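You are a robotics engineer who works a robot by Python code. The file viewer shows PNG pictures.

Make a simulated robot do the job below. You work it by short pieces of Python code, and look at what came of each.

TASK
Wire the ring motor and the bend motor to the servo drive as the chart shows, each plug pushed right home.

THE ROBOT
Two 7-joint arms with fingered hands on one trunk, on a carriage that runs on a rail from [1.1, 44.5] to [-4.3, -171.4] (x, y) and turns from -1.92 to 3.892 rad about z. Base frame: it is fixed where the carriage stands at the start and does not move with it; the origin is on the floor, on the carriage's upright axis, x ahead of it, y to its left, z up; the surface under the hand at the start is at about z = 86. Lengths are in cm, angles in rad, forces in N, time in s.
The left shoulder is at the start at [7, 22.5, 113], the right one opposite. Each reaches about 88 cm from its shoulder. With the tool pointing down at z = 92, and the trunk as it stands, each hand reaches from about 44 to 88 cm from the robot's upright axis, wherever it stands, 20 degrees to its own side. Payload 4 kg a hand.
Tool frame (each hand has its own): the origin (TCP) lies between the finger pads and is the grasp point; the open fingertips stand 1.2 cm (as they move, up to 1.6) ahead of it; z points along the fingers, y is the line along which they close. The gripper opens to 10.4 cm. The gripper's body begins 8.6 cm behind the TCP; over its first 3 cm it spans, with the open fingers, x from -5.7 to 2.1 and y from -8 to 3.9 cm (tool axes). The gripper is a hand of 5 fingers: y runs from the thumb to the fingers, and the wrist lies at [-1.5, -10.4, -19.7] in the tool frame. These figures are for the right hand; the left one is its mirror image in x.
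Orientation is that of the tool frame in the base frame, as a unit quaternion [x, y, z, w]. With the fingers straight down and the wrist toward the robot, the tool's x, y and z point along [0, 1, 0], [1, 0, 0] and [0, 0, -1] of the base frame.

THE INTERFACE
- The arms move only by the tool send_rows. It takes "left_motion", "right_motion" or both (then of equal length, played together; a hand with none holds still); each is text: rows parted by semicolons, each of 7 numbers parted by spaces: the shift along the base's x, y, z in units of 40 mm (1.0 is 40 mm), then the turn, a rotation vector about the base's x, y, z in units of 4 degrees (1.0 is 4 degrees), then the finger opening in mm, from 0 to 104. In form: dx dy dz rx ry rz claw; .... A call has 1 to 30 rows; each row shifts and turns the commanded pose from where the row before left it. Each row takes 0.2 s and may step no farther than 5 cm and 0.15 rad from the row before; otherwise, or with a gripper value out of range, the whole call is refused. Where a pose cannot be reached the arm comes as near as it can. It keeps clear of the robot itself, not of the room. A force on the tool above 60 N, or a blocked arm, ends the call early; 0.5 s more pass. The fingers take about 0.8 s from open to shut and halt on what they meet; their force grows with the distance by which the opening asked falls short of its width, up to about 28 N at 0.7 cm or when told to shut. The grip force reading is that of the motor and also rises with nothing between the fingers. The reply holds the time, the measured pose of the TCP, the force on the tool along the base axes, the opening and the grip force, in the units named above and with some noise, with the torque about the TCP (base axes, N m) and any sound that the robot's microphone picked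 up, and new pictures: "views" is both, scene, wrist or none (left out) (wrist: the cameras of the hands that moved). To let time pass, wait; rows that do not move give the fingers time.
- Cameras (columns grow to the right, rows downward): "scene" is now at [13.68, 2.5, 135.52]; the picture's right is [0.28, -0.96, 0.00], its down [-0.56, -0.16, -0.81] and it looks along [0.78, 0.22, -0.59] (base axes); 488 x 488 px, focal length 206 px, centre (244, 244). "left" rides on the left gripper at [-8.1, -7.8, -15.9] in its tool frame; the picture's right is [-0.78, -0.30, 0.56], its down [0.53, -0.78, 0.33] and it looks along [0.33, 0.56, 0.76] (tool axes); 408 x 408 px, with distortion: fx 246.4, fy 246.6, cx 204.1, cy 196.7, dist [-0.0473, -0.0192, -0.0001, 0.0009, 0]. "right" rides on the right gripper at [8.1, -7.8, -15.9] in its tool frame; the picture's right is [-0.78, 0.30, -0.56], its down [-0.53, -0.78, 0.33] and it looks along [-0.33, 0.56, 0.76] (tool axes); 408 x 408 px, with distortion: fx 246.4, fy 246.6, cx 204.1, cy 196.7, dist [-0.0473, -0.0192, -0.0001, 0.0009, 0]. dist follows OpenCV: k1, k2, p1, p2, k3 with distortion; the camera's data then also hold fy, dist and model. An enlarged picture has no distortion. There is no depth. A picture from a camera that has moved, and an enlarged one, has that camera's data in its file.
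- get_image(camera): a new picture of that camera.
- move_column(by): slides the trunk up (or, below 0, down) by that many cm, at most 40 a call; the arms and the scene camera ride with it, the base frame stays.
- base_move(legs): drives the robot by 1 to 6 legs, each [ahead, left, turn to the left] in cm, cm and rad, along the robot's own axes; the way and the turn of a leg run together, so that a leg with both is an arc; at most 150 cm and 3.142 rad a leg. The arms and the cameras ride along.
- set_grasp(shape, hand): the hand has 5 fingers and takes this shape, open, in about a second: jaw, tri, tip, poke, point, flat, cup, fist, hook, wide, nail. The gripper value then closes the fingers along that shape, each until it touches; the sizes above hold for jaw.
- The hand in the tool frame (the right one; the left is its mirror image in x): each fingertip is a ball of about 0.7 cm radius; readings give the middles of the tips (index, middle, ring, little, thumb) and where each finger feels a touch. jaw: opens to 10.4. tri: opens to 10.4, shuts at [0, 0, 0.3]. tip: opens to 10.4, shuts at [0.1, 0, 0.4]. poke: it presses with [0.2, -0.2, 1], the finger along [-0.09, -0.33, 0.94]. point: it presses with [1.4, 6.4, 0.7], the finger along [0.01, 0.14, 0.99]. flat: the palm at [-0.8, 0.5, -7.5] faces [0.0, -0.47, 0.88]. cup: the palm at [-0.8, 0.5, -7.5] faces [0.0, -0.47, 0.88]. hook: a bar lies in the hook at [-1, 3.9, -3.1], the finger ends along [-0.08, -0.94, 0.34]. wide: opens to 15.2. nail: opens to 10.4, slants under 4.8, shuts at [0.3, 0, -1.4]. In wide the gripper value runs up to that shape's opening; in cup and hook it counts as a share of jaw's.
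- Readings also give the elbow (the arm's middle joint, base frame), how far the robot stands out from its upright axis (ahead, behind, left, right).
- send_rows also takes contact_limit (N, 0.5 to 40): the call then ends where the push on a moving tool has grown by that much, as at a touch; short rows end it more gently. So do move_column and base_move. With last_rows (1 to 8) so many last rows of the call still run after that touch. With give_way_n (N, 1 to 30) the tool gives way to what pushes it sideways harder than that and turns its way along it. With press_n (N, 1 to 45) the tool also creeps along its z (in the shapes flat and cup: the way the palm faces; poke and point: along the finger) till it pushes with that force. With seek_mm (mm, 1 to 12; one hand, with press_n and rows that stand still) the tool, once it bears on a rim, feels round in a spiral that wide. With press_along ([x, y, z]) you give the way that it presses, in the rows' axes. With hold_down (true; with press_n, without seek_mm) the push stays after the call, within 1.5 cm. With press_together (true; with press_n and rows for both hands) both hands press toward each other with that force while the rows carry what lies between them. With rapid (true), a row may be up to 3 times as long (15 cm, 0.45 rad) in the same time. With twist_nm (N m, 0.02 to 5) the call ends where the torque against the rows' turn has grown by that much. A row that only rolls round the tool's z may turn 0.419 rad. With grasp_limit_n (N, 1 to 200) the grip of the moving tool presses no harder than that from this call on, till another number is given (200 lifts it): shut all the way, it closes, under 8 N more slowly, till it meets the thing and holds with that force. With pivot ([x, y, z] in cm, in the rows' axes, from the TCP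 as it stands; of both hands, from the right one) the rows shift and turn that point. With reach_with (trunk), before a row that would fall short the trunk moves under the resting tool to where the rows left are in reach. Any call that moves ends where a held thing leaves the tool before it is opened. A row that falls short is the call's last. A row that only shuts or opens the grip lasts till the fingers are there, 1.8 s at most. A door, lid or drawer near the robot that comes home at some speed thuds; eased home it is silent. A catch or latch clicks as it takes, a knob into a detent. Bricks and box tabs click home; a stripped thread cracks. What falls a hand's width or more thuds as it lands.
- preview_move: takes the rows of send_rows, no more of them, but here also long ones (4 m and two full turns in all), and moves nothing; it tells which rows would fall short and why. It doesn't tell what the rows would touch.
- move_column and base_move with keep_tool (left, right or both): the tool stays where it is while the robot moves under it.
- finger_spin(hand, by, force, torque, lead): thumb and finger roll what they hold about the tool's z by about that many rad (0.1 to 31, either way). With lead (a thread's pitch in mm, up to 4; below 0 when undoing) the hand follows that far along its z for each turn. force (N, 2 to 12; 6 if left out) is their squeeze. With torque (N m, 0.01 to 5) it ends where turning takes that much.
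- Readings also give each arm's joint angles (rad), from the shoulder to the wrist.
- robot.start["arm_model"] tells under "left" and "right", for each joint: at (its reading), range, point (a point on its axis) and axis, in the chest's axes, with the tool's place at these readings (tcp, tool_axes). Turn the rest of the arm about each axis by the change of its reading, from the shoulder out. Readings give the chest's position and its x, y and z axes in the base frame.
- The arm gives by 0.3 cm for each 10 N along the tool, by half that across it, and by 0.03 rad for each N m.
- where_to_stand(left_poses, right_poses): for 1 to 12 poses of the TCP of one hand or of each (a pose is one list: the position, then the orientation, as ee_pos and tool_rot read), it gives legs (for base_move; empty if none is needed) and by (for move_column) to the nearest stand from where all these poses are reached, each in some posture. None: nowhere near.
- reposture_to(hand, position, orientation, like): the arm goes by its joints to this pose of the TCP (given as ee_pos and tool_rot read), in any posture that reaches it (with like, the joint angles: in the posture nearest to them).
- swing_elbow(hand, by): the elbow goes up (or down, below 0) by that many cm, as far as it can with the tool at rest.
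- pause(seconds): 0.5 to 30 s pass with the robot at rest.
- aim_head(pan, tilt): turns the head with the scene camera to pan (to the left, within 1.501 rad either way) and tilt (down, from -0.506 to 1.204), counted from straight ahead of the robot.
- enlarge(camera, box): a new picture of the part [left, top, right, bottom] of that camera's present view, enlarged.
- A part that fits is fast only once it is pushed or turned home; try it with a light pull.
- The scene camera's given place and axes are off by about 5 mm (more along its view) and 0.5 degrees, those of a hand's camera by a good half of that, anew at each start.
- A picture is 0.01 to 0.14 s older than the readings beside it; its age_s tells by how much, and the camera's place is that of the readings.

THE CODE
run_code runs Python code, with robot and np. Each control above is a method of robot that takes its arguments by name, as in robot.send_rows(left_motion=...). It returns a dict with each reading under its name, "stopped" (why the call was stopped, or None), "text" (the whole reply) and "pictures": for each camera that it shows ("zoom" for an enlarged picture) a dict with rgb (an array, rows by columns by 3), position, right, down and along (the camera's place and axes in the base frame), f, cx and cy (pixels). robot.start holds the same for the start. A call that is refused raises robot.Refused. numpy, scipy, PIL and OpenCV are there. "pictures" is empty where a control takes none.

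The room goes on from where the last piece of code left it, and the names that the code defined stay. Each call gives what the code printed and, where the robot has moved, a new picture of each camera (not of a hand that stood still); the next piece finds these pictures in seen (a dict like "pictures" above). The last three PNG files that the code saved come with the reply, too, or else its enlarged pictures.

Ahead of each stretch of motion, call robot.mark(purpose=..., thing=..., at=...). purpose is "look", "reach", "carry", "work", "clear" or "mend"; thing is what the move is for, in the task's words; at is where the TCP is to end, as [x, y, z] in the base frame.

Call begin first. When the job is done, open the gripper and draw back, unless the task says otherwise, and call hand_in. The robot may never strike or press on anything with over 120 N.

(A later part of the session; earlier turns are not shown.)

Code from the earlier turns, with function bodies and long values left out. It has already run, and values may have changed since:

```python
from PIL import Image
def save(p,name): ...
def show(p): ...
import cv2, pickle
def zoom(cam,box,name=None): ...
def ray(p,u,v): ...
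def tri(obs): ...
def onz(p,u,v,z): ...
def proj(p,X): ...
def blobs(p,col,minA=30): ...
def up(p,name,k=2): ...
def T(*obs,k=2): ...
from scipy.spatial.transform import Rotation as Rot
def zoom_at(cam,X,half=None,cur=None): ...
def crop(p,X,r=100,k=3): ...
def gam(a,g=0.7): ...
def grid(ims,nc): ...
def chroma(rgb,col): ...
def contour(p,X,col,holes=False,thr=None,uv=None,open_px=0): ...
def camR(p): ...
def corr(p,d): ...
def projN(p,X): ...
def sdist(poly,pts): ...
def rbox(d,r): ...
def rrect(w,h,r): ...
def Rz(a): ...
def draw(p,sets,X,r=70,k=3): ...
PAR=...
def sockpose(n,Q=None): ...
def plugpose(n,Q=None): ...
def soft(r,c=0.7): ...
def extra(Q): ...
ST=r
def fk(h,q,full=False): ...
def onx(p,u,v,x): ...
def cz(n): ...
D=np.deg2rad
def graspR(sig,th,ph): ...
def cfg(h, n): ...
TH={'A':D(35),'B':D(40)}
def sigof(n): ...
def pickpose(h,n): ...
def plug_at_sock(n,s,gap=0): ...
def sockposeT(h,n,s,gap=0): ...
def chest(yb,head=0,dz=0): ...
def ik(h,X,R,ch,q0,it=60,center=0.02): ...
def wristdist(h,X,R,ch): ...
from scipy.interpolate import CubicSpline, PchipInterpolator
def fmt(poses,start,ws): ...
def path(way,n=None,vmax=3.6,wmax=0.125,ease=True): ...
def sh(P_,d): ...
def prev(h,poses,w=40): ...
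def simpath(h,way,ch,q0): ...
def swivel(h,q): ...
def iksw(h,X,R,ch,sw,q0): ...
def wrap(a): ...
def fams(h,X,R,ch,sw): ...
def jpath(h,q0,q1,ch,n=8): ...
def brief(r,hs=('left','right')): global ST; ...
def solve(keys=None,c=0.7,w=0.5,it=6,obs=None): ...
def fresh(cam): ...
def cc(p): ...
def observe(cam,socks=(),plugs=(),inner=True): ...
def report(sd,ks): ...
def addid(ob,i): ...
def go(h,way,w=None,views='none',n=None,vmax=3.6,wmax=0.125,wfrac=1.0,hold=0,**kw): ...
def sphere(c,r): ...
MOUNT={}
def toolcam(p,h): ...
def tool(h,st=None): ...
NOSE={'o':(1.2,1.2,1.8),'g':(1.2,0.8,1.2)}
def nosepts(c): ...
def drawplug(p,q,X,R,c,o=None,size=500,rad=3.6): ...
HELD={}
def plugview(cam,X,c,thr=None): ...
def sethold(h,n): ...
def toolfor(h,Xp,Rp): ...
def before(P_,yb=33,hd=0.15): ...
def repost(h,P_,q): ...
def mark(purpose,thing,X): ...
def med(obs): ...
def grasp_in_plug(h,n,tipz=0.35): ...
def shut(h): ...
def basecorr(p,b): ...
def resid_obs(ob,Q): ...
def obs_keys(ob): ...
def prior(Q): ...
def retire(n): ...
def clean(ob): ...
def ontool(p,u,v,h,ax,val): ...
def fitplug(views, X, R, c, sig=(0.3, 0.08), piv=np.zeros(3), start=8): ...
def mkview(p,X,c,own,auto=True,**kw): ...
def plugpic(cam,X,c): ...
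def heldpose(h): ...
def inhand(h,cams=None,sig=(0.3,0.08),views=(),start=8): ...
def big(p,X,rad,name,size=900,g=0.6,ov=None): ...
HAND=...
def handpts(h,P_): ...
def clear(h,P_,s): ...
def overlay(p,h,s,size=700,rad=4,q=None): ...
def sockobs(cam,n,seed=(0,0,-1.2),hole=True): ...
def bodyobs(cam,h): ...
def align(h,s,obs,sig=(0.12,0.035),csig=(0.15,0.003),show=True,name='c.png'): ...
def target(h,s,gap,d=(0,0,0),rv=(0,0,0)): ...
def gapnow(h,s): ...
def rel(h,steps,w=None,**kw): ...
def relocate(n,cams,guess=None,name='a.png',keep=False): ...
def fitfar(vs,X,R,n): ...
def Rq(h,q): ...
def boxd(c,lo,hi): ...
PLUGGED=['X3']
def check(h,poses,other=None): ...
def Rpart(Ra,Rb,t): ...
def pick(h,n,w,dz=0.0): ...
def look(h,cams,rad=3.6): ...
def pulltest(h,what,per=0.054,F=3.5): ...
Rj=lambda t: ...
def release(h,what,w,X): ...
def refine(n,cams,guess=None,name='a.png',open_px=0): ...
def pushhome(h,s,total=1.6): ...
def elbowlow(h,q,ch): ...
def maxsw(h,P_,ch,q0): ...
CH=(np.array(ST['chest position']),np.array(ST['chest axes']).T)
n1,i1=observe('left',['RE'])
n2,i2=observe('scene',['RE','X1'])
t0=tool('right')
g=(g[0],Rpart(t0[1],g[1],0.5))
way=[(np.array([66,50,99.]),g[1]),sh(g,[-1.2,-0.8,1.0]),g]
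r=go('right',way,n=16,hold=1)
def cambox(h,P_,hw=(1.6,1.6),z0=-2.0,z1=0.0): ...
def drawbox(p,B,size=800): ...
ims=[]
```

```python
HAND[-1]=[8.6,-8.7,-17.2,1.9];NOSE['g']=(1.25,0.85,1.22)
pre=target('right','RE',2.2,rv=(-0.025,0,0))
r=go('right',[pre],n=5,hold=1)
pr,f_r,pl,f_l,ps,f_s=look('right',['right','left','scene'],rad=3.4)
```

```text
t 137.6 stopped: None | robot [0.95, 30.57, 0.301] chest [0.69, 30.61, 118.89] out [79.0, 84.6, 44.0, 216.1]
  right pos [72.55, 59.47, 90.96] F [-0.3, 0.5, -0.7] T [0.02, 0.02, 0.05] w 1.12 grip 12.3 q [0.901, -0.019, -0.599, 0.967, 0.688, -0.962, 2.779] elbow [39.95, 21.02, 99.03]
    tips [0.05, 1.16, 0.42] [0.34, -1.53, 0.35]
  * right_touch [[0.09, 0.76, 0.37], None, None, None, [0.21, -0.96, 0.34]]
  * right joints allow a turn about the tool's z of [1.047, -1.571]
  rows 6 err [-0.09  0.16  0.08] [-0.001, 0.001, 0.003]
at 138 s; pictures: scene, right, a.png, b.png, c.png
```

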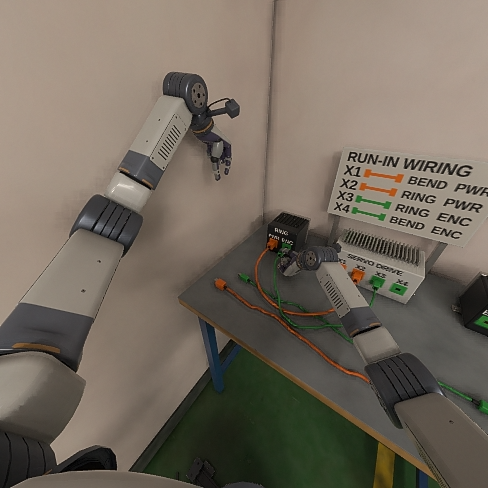

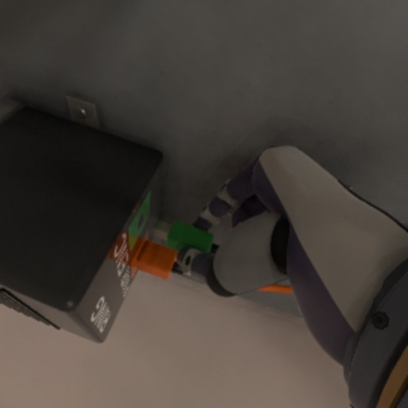

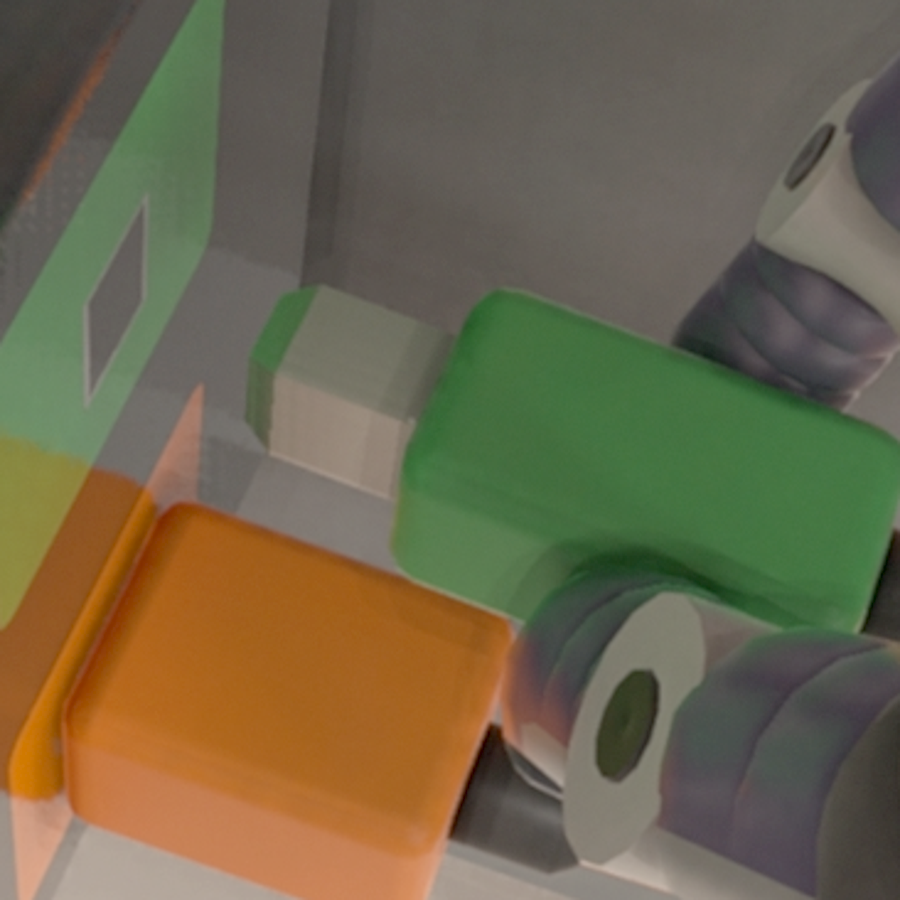

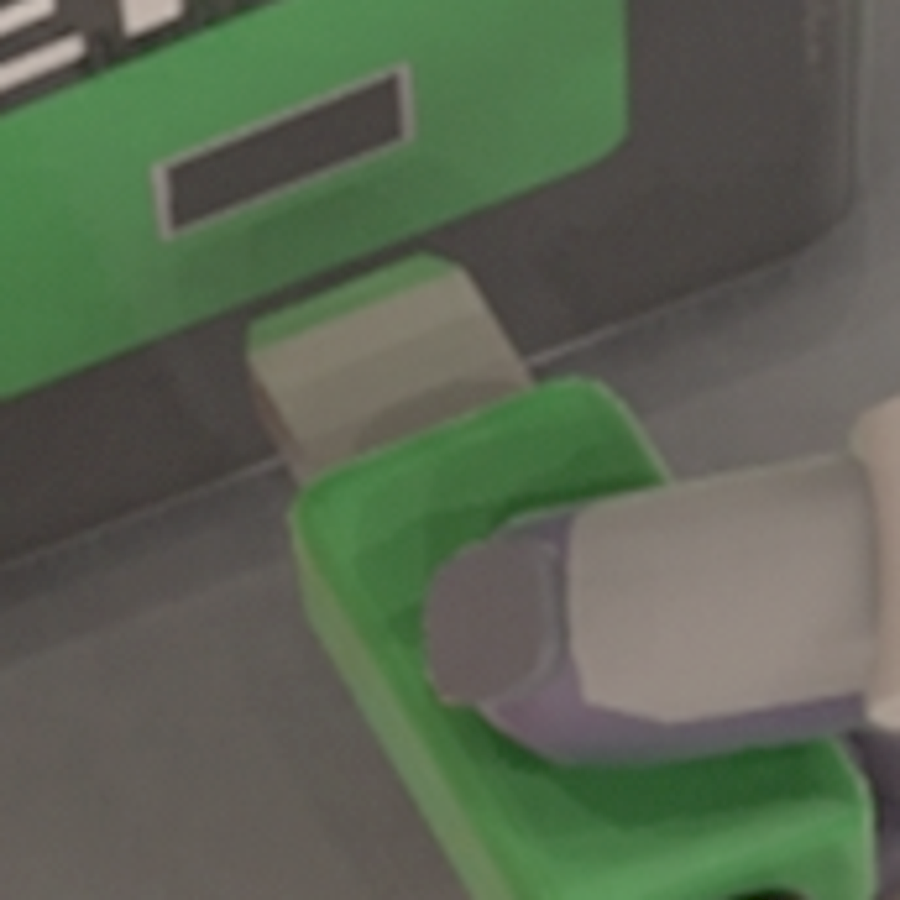

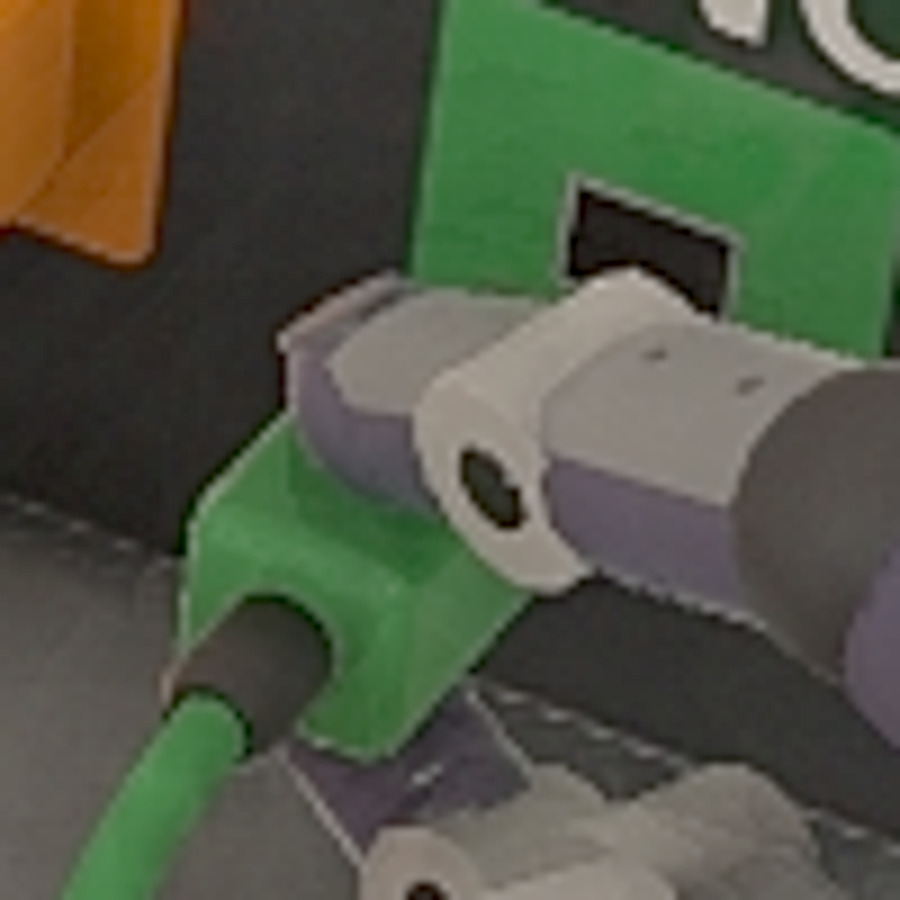

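```python
obs=[(pr,'body',None,f_r([(500,288),(560,307),(660,343),(780,388),(870,424),(475,305),(445,365),(408,450),(396,500),(391,545),(405,575),(460,596),(515,618),(885,550),(865,620)]),True),
(pr,'nose',None,f_r([(445,331),(380,307),(322,285),(283,296),(265,328),(250,358),(245,418),(268,452),(330,477),(388,498)]),True),
(pr,'hole','RE',f_r([(149,193),(115,250),(83,308),(84,360),(86,410),(118,355),(148,299),(149,245)]),True),
(pr,'sq','RE',f_r([(190,10),(110,150),(10,325),(224,10),(219,120),(212,232),(150,355),(90,470),(10,615)]),True),
(pl,'body',None,f_l([(545,381),(580,377),(610,392),(640,435),(665,478),(440,425),(320,478),(290,510),(297,570),(312,625),(390,755),(465,890),(850,755),(870,795),(875,880)]),True),
(pl,'nose',None,f_l([(248,325),(335,288),(420,253),(462,268),(495,320),(525,370),(247,365),(258,410),(295,475)]),True),
(pl,'hole','RE',f_l([(151,167),(280,113),(408,60),(413,100),(414,140),(290,192),(162,243),(156,205)]),True),
(pl,'sq','RE',f_l([(20,112),(150,55),(270,5),(626,20),(628,125),(610,155),(450,220),(200,322),(20,394)]),True),
(ps,'body',None,f_s([(280,420),(235,465),(195,510),(185,570),(178,650),(305,740),(365,760),(400,742),(460,675),(530,600)]),True),
(ps,'hole','RE',f_s([(570,171),(655,205),(742,239),(735,300),(560,260)]),True),
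(ps,'sq','RE',f_s([(441,10),(428,140),(414,270),(550,2),(720,65),(885,125),(897,250),(885,350)]),True)]
align('right','RE',obs)
t=tool('right');g=target('right','RE',2.2);print(g[0]-t[0],np.rad2deg(Rot.from_matrix(g[1]@t[1].T).as_rotvec()))
```

```text
nose tip in socket frame [-1.22  0.18 -0.02] +- [0.01 0.01 0.03] turn(deg, socket axes) [-2.41  0.76 -0.02]
 in-hand change [0.03 0.07 0.08] [-0.93 -0.28 -0.72] {'left': [-0.007, -0.089, 0.102, 0.001, -0.0, 0.001], 'right': [0.124, 0.01, 0.159, -0.0, 0.001, -0.001], 'scene': [0.004, 0.057, 0.045, 0.001, -0.0, 0.001]}
 hand offset (apparent - true) [ 0.14 -0.11  0.13]
[ 0.21 -0.19 -0.05] [ 2.39 -0.81  0.02]
at 138 s; pictures: c.png
```

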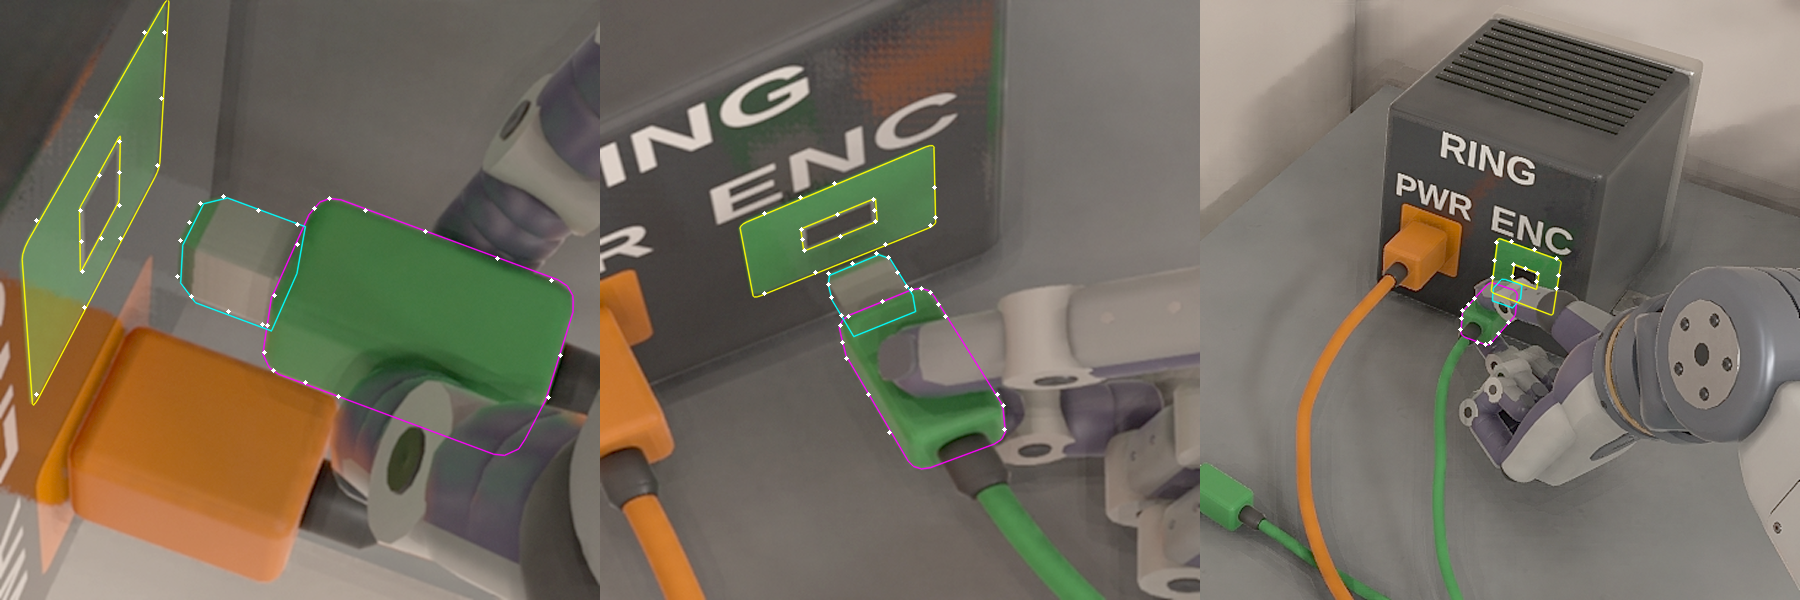

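```python
mark('work','push the green plug into RING ENC',target('right','RE',0)[0])
rv=(-0.025,0,0)
r=go('right',[target('right','RE',1.6,d=(0,0.03,0),rv=rv),target('right','RE',0.35,d=(0,0.03,0),rv=rv)],n=7,contact_limit=8,hold=2)
gapnow('right','RE')
pr,f_r,pl,f_l=look('right',['right','left'])
```

```text
t 139.6 stopped: None | robot [0.95, 30.57, 0.301] chest [0.66, 30.61, 118.89] out [80.5, 84.6, 44.1, 216.1]
  right pos [74.58, 59.06, 90.87] F [-3.7, 0.1, -0.4] T [-0.02, 0.02, 0.05] w 1.06 grip 28.0 q [0.937, -0.031, -0.571, 0.864, 0.74, -0.911, 2.693] elbow [40.65, 21.73, 100.03]
    tips [0.05, 1.16, 0.42] [0.13, -1.41, 0.28]
  * left_mean force [0.21, -0.25, -0.28]
  * right_mean force [-4.54, -0.32, -1.71]
  * right_touch [[0.07, 0.93, 0.36], None, None, None, [0.08, -0.9, 0.25]]
  * right joints allow a turn about the tool's z of [0.698, -1.396]
  rows 9 err [-0.15 -0.1  -0.16] [0.002, 0.006, 0.001]
  nose tip (in, left, up) [ 0.7  -0.08 -0.18]
at 140 s; pictures: scene, right, a.png, b.png
```

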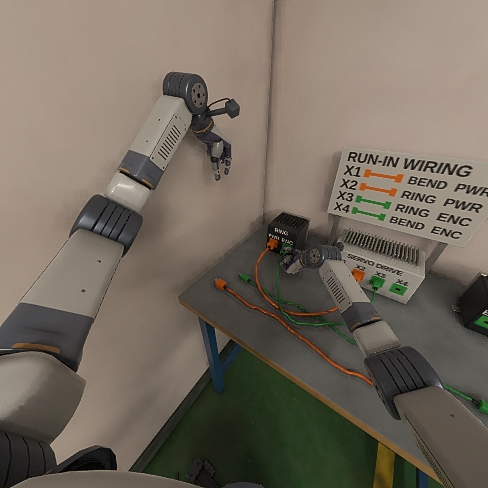

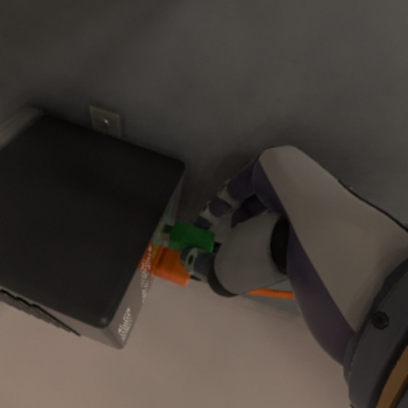

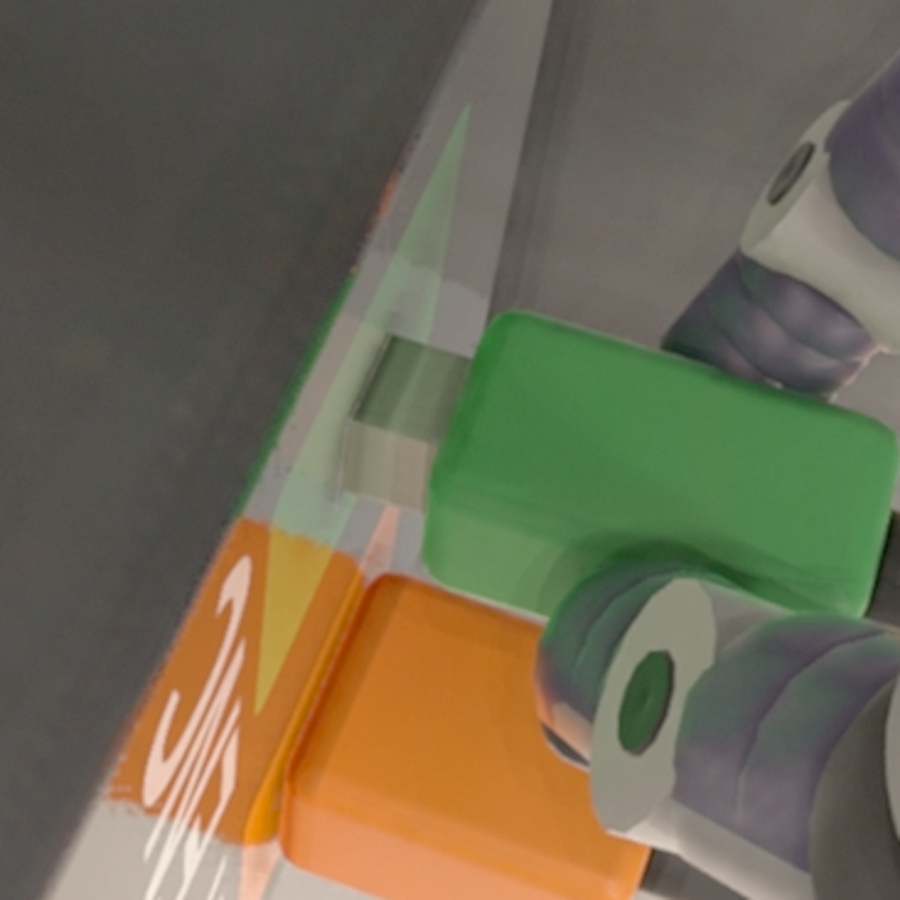

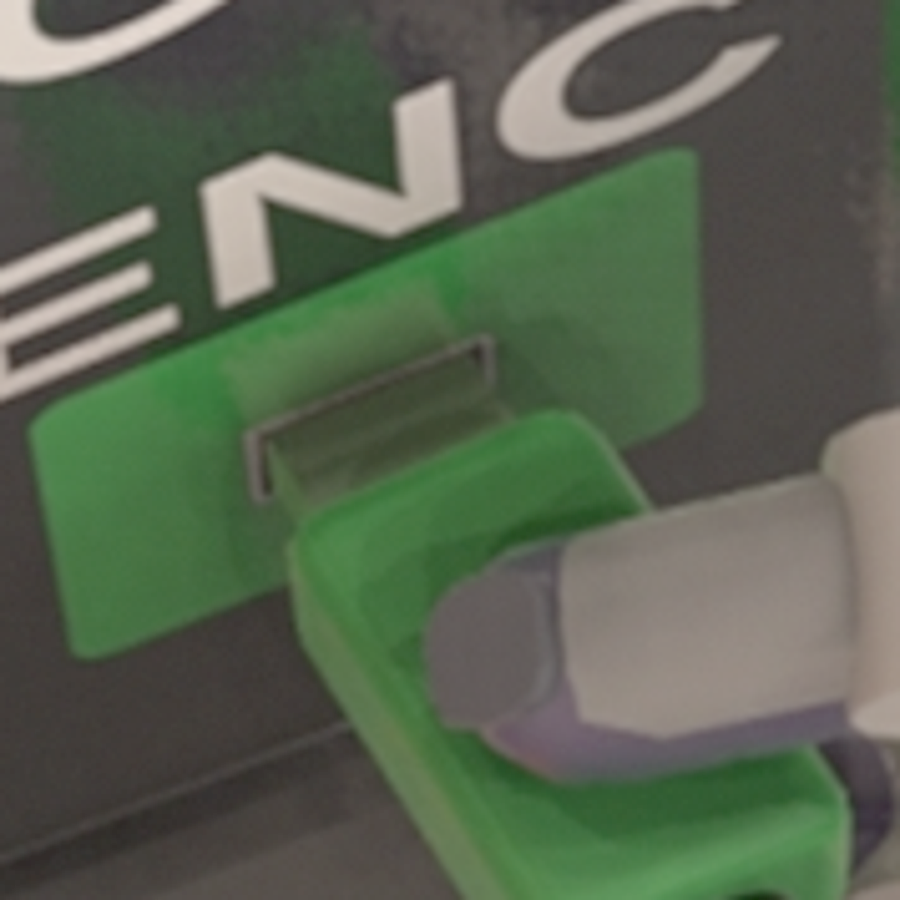

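```python
r=pushhome('right','RE',1.7)
pr,f_r,pl,f_l=look('right',['right','left'])
if 'snap' in str(r.get('heard','')) and 'right_mean force' in r:
    pulltest('right','the green plug in RING ENC',per=0.052);gapnow('right','RE')
    X,R=heldpose('right');p=plugpic('left',X+R[:,0]*1.6,'g');big(p,X+R[:,0]*1.6,3.6,'c.png')
```

```text
t 141.6 stopped: None | robot [0.95, 30.57, 0.301] chest [0.48, 30.54, 118.87] out [81.3, 84.6, 44.1, 216.1]
  right pos [75.64, 59.18, 90.97] F [-17.8, -1.8, -0.6] T [0.06, 0.16, 0.01] w 0.96 grip 28.2 q [0.991, -0.03, -0.62, 0.77, 0.819, -0.869, 2.658] elbow [41.51, 22.05, 101.44]
    tips [0.0, 1.3, 0.37] [-0.22, -1.33, 0.14]
  * left_mean force [-0.13, -0.32, -0.24]
  * right_mean force [-18.62, -1.72, -0.01]
  * right_touch [[0.03, 1.0, 0.37], None, None, None, [-0.23, -0.77, 0.22]]
  * right joints allow a turn about the tool's z of [0.524, -1.396]
  * heard snap
  nose tip (in, left, up) [ 1.76  0.06 -0.07]
t 143.1 stopped: None | robot [0.95, 30.57, 0.301] chest [0.86, 30.6, 118.74] out [81.1, 84.6, 44.0, 216.1]
  right pos [75.26, 59.02, 90.92] F [2.2, 1.6, 0.0] T [0.05, 0.0, 0.0] w 0.95 grip 28.1 q [0.969, -0.017, -0.625, 0.829, 0.784, -0.878, 2.704] elbow [41.36, 21.6, 100.86]
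    tips [0.0, 1.3, 0.37] [-0.03, -1.27, 0.17]
  * left_mean force [-0.3, 0.16, 0.14]
  * right_mean force [1.63, 1.07, 0.19]
  * right_touch [[0.08, 0.89, 0.4], None, None, None, [0.02, -0.81, 0.35]]
  * right joints allow a turn about the tool's z of [0.698, -1.396]
  nose tip (in, left, up) [ 1.32 -0.13  0.05]
at 143 s; pictures: scene, right, a.png, b.png, c.png
```

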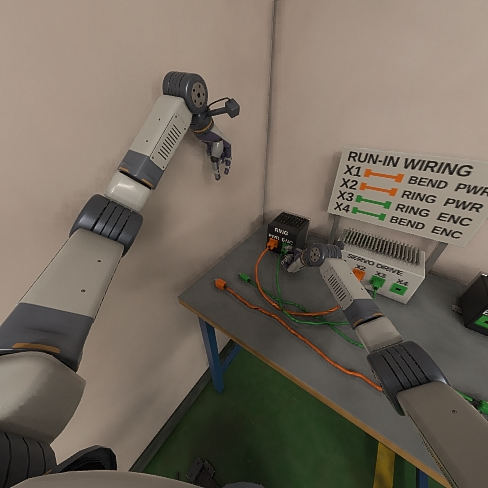

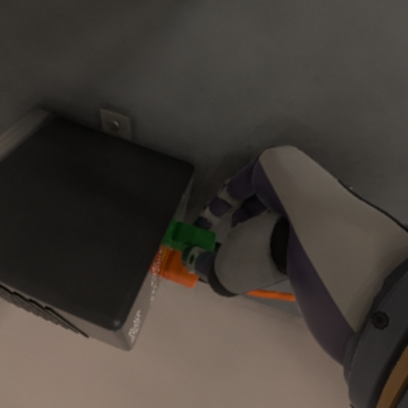

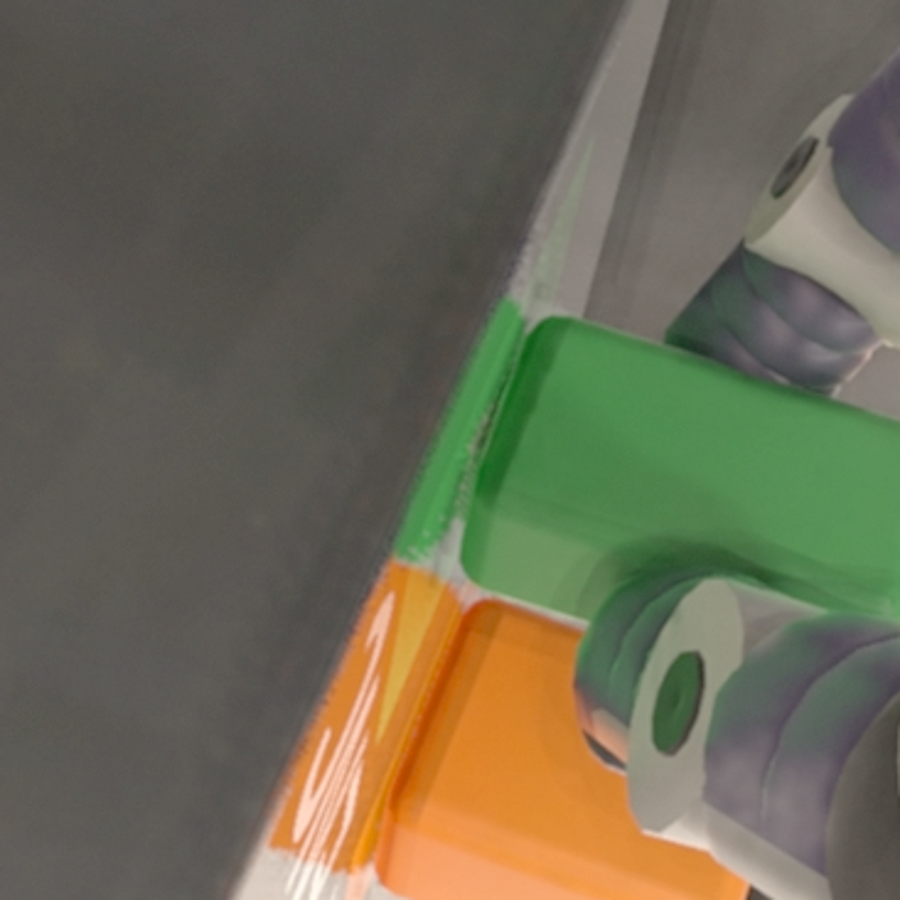

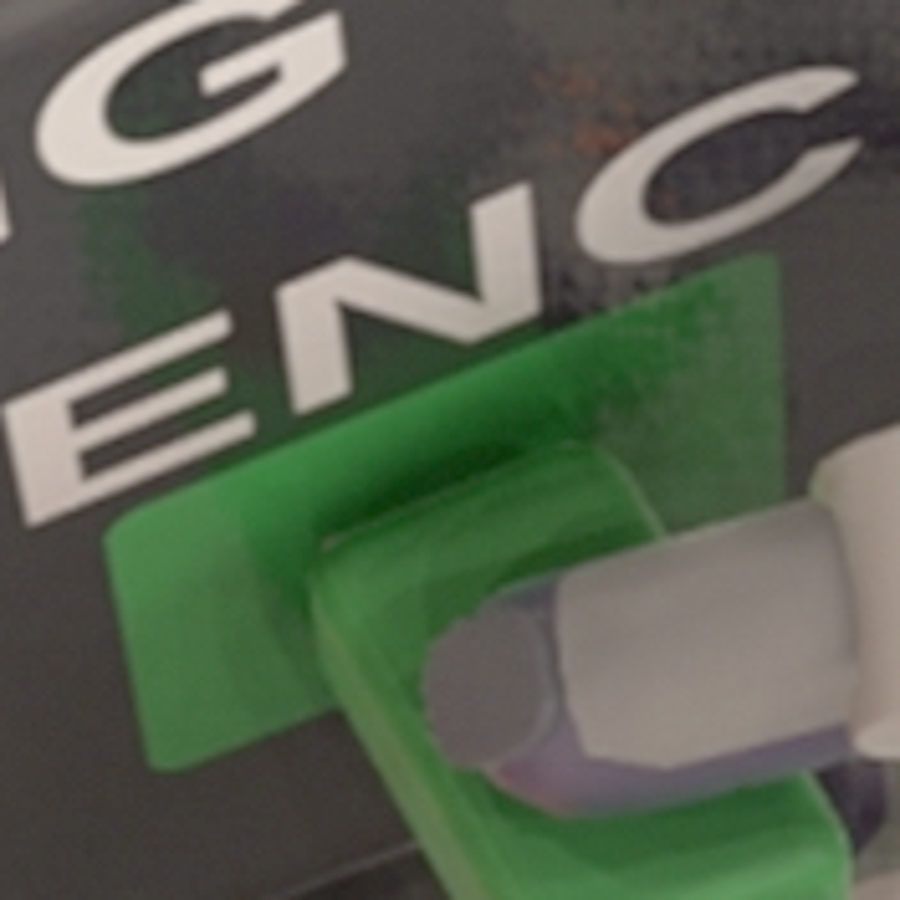

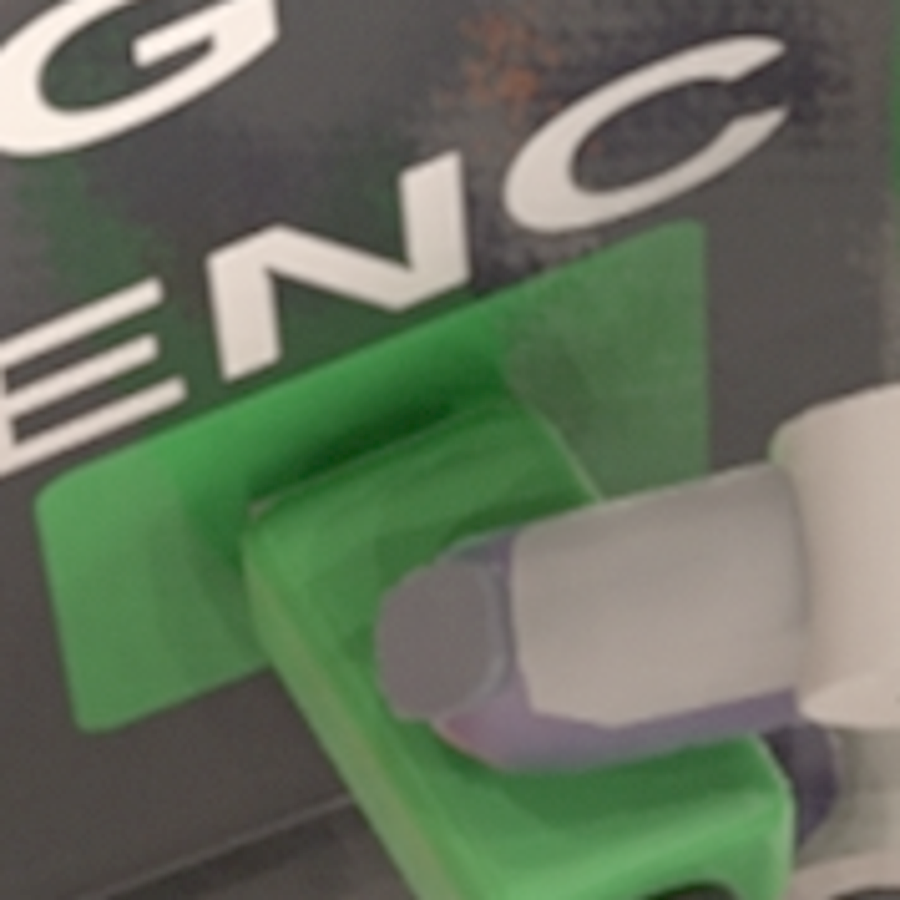

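```python
r=rel('right',[(-0.14,0,0)]+[(0,0,0)]*2);gapnow('right','RE');PLUGGED.append('RE')
retire('G2L');refine('G2L',['left','scene'])
fresh('left');zl=zoom('left',[280,130,408,370]);zl['cam']='left';up(zl,'b.png');print(zl['rgb'].shape)
fresh('scene');zs=zoom('scene',[200,225,360,385]);zs['cam']='scene';up(zs,'c.png')
```

```text
t 143.8 stopped: None | robot [0.95, 30.57, 0.301] chest [0.91, 30.6, 118.74] out [81.1, 84.6, 44.0, 216.1]
  right pos [75.25, 59.01, 90.92] F [5.1, 1.0, 0.2] T [0.05, 0.02, -0.04] w 0.95 grip 27.6 q [0.967, -0.017, -0.627, 0.836, 0.78, -0.88, 2.709] elbow [41.28, 21.66, 100.74]
    tips [0.11, 1.39, 0.43] [-0.03, -1.27, 0.17]
  * left_mean force [-0.25, -0.02, 0.7]
  * right_mean force [4.5, 1.28, -0.19]
  * right_touch [[0.11, 0.9, 0.5], None, None, None, [0.03, -0.91, 0.28]]
  * right joints allow a turn about the tool's z of [0.698, -1.396]
  nose tip (in, left, up) [ 1.3  -0.15  0.05]
G2L [57.4  66.95  1.43] sd [0.07 0.07] 0.6279517930992552 inl 0.81 slack [ 0.04  0.01 -0.02 -0.08]
(408, 408, 3)
at 144 s; pictures: scene, a.png, b.png, c.png
```

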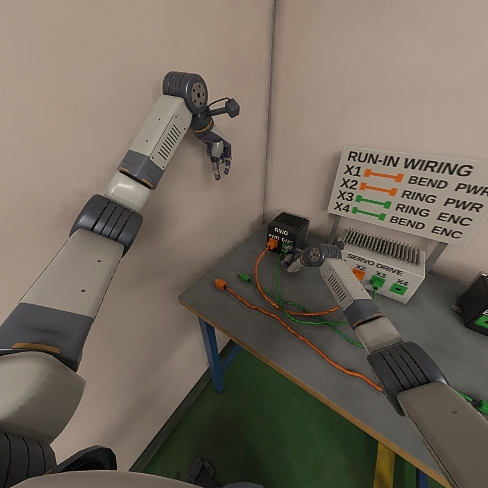

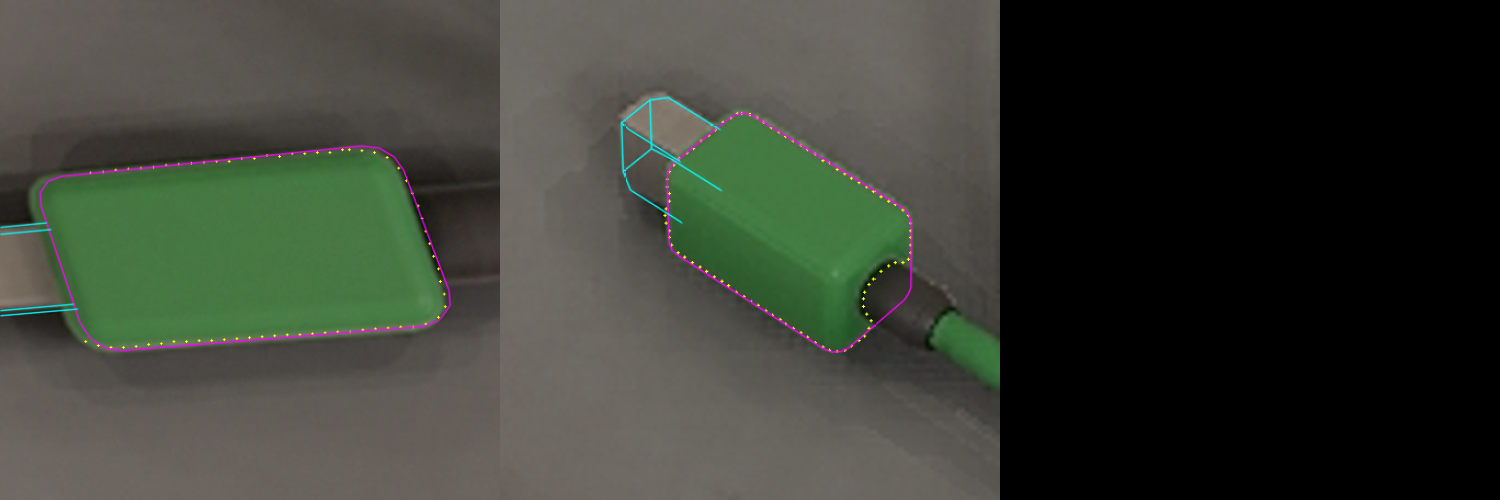

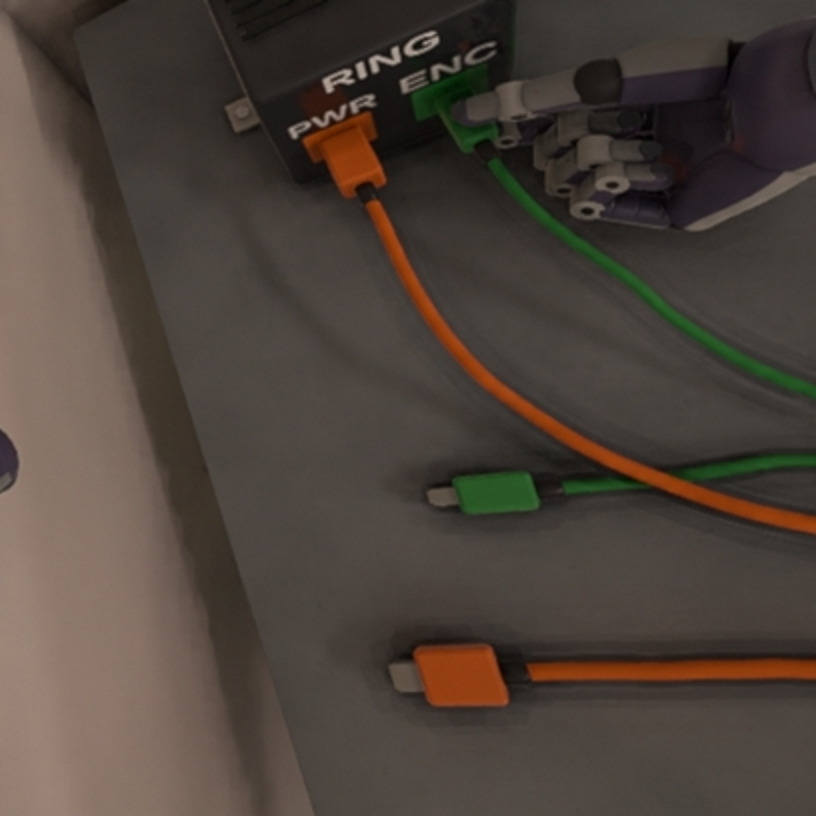

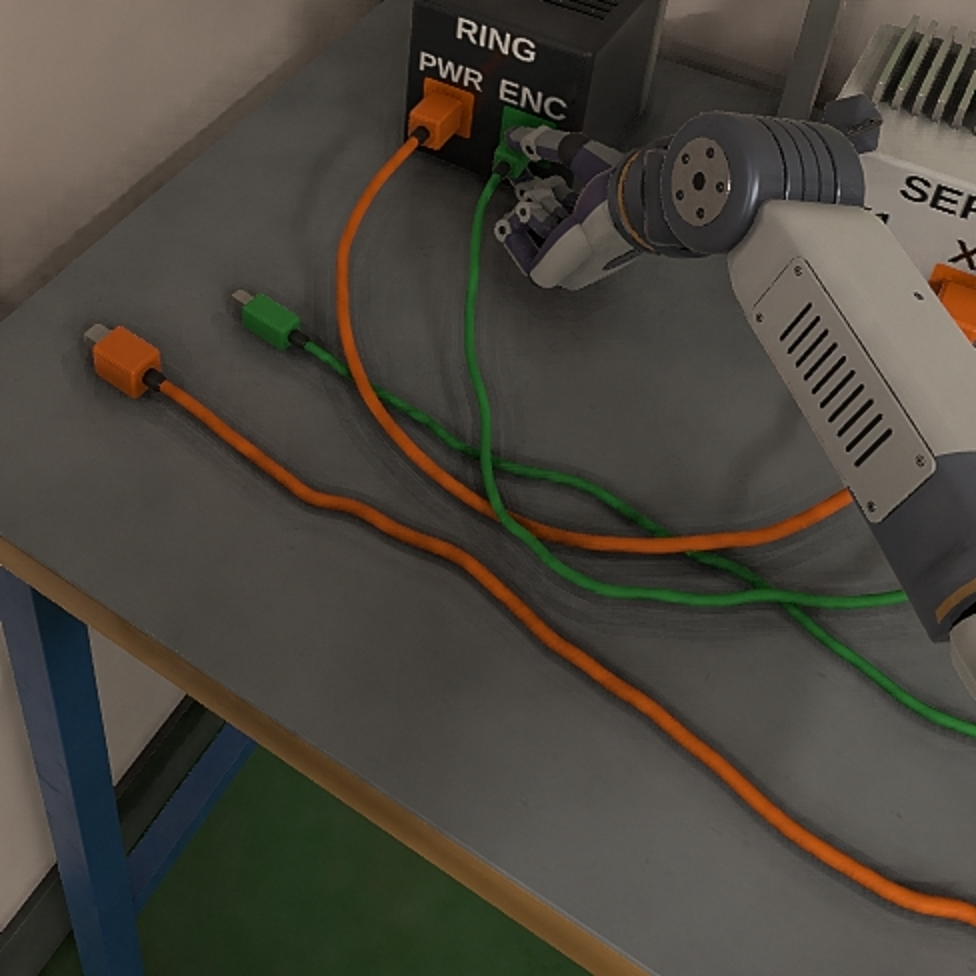

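```python
def curve3d(pa,A,pb,B):
    qa,qb=cc(pa),cc(pb);A=np.array(A,float)/2;B=np.array(B,float)/2
    t=np.r_[0,np.cumsum(np.linalg.norm(np.diff(B,axis=0),axis=1))];Bd=CubicSpline(t,B)(np.linspace(0,t[-1],400));out=[]
    for a in A:
        best=min(((np.min(np.linalg.norm(Bd-proj(qb,onz(qa,*a,z)),axis=1)),z) for z in np.arange(86,93,0.05)));out.append(np.r_[onz(qa,*a,best[1]),best[0]])
    return np.array(out)
O1c=curve3d(zl,[(375,205),(400,265),(435,322),(480,375),(530,412),(580,445),(650,477),(720,503),(800,522)],zs,[(415,142),(375,185),(350,230),(342,280),(346,340),(362,385),(395,432),(440,477),(490,511),(560,537),(650,546),(760,535),(845,497)])
print(O1c)
G1c=curve3d(zl,[(495,165),(550,222),(630,280),(690,332),(750,366),(810,389)],zs,[(497,178),(480,215),(472,290),(471,350),(483,410),(487,470),(500,510),(545,555),(600,590),(690,601),(770,595),(900,598)]);print(G1c)
ps=cc(zs)
print('O1 U',[np.round(onz(ps,u/2,v/2,86.8)[:2],1).tolist() for u,v in[(490,511),(560,537),(650,546),(760,535)]])
print('G1 U',[np.round(onz(ps,u/2,v/2,86.8)[:2],1).tolist() for u,v in[(500,510),(545,555),(600,590),(690,601),(770,595)]])
print('G2',[np.round(onz(ps,u/2,v/2,86.3)[:2],1).tolist() for u,v in[(400,405),(500,467),(600,492),(700,555),(850,650),(960,725)]])
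print('O2',[np.round(onz(ps,u/2,v/2,86.3)[:2],1).tolist() for u,v in[(310,497),(455,552),(560,645),(700,750),(850,870),(960,910)]])
TH['A']=D(35);pk=sh(pickpose('right','G2L'),[0,0,0.15]);c,r_=handpts('right',pk)
O1d=CubicSpline(np.arange(len(O1c)),O1c[:,:3])(np.linspace(0,len(O1c)-1,200))
print([round(float(np.min(np.linalg.norm(O1d-a,axis=1))-b-0.33),1) for a,b in zip(c,r_)])
```

```text
[[73.03 65.83 90.8   0.06]
 [69.37 66.12 90.35  0.08]
 [65.9  65.91 90.05  0.27]
 [62.92 65.14 88.6   0.15]
 [60.62 63.92 88.1   0.07]
 [58.64 62.67 87.5   0.82]
 [56.44 61.57 92.6   0.1 ]
 [55.   59.1  87.85  0.16]
 [53.73 57.03 87.9   0.27]]
[[72.83 59.74 90.4   0.27]
 [68.97 59.01 90.05  0.23]
 [65.12 57.46 89.5   0.16]
 [62.44 56.09 87.    0.11]
 [60.38 54.71 86.1   1.21]
 [58.74 53.64 87.05  0.08]]
O1 U [[52.2, 49.9], [52.8, 46.3], [54.7, 42.3], [58.4, 37.9]]
G1 U [[52.6, 49.5], [51.4, 46.5], [51.0, 43.5], [52.8, 39.6], [55.3, 36.5]]
G2 [[56.3, 57.4], [55.5, 50.8], [56.9, 45.7], [56.0, 40.1], [54.8, 32.5], [53.8, 27.5]]
O2 [[48.2, 58.4], [49.4, 50.5], [47.6, 44.0], [46.3, 36.9], [44.8, 30.2], [45.6, 26.2]]
[2.0, 1.2, 2.1, 2.1, 0.3, 0.9, 1.1, -0.4, 1.3, 0.3, -0.0, 1.7, 3.7, 3.8, 14.7]
at 144 s; pictures: none, as the robot has not moved
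```

```python
TH['A']=D(32);pk=sh(pickpose('right','G2L'),[0,0,0.15]);t0=tool('right')
way=[sh(t0,[-1.6,-3.0,0.3]),(t0[0]+[-5,-4.5,5.5],Rpart(t0[1],pk[1],0.1)),(np.array([63.5,60.5,99]),Rpart(t0[1],pk[1],0.6)),sh(pk,[0.3,-0.6,7]),sh(pk,[0,0,3.2])]
ps_=path([t0]+way,wmax=0.135);print(len(ps_));check('right',ps_[2:]);prev('right',way+[pk],32)
q=np.array(ST['right_joint angles'])
for P_ in ps_[3::4]+[pk]:
    q,err,el=ik('right',*P_,CH,q,it=25,center=0.003);print(np.round(P_[0]),q,round(err,2),np.round(el))
release('right','the green plug in RING ENC',31,way[0][0])
mark('reach','left plug of the near green cable',pk[0])
r=go('right',way,wmax=0.135)
refine('G2L',['right','left'])
```

```text
21
{'table': (3.3, 'row', 18, 'pt', 12), 'drive': (4.0, 'row', 0, 'pt', 14), 'ring': (4.3, 'row', 0, 'pt', 12), 'bend': (33.5, 'row', 0, 'pt', 15), 'X3': (14.1, 'row', 0, 'pt', 14), 'X3cab': (12.6, 'row', 0, 'pt', 15), 'X2': (11.0, 'row', 0, 'pt', 14), 'X2cab': (9.4, 'row', 0, 'pt', 15), 'RP': (8.5, 'row', 0, 'pt', 12), 'RPcab': (6.7, 'row', 18, 'pt', 1), 'RE': (3.1, 'row', 0, 'pt', 0), 'REcab': (3.3, 'row', 0, 'pt', 0)}
right every row is in reach
right fingertips at the last pose, as now bent (base frame): [[58.5, 66.4, 87.3], [55.6, 62.8, 91.9], [55.0, 61.1, 91.6], [54.7, 59.9, 91.4], [55.9, 66.8, 87.1]]
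[70. 55. 96.] [ 0.86  0.14 -0.62  1.31  0.67 -1.17  2.78] 0.0 [41. 16. 98.]
[67. 57. 98.] [ 0.95  0.13 -0.77  1.41  0.54 -1.32  2.56] 0.0 [ 42.  17. 100.]
[63. 61. 99.] [ 1.06  0.06 -0.96  1.38  0.42 -1.4   2.32] 0.0 [ 43.  20. 103.]
[59. 64. 97.] [ 1.12 -0.03 -1.18  1.36  0.27 -1.44  2.09] 0.0 [ 43.  23. 105.]
[57. 66. 92.] [ 1.08 -0.1  -1.3   1.27  0.13 -1.37  1.98] 0.0 [ 41.  25. 103.]
[57. 66. 88.] [ 0.99 -0.12 -1.3   1.2   0.04 -1.29  1.98] 0.0 [ 39.  25. 101.]
t 144.7 stopped: None | robot [0.95, 30.57, 0.301] chest [0.82, 30.58, 118.74] out [81.1, 84.6, 44.0, 216.1]
  right pos [75.24, 59.02, 90.92] F [-0.2, 0.1, 0.6] T [0.0, 0.01, 0.0] w 3.25 grip 0.0 q [0.969, -0.019, -0.625, 0.827, 0.782, -0.878, 2.702] elbow [41.51, 21.61, 100.84]
    tips [0.01, 2.3, 0.4] [-0.04, -2.39, 0.37]
  * right joints allow a turn about the tool's z of [0.698, -1.396]
t 149.5 stopped: None | robot [0.95, 30.57, 0.301] chest [0.83, 30.58, 118.69] out [76.6, 84.6, 44.0, 216.1]
  right pos [57.25, 66.37, 90.69] F [0.2, -0.9, 0.0] T [0.0, 0.01, -0.01] w 3.27 grip 0.1 q [1.234, -0.084, -1.539, 1.243, 0.318, -1.312, 2.161] elbow [43.09, 25.51, 107.58]
    tips [0.01, 2.3, 0.4] [-0.04, -2.39, 0.37]
  * right joints allow a turn about the tool's z of [0.873, -2.967]
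  rows 21 err [0.08 0.04 0.05] [-0.001, 0.003, 0.0]
G2L [57.4  66.96  1.43] sd [0.07 0.07] 0.5924535748877252 inl 0.57 slack [-0.08 -0.04  0.09  0.01]
at 149 s; pictures: scene, right, a.png
```

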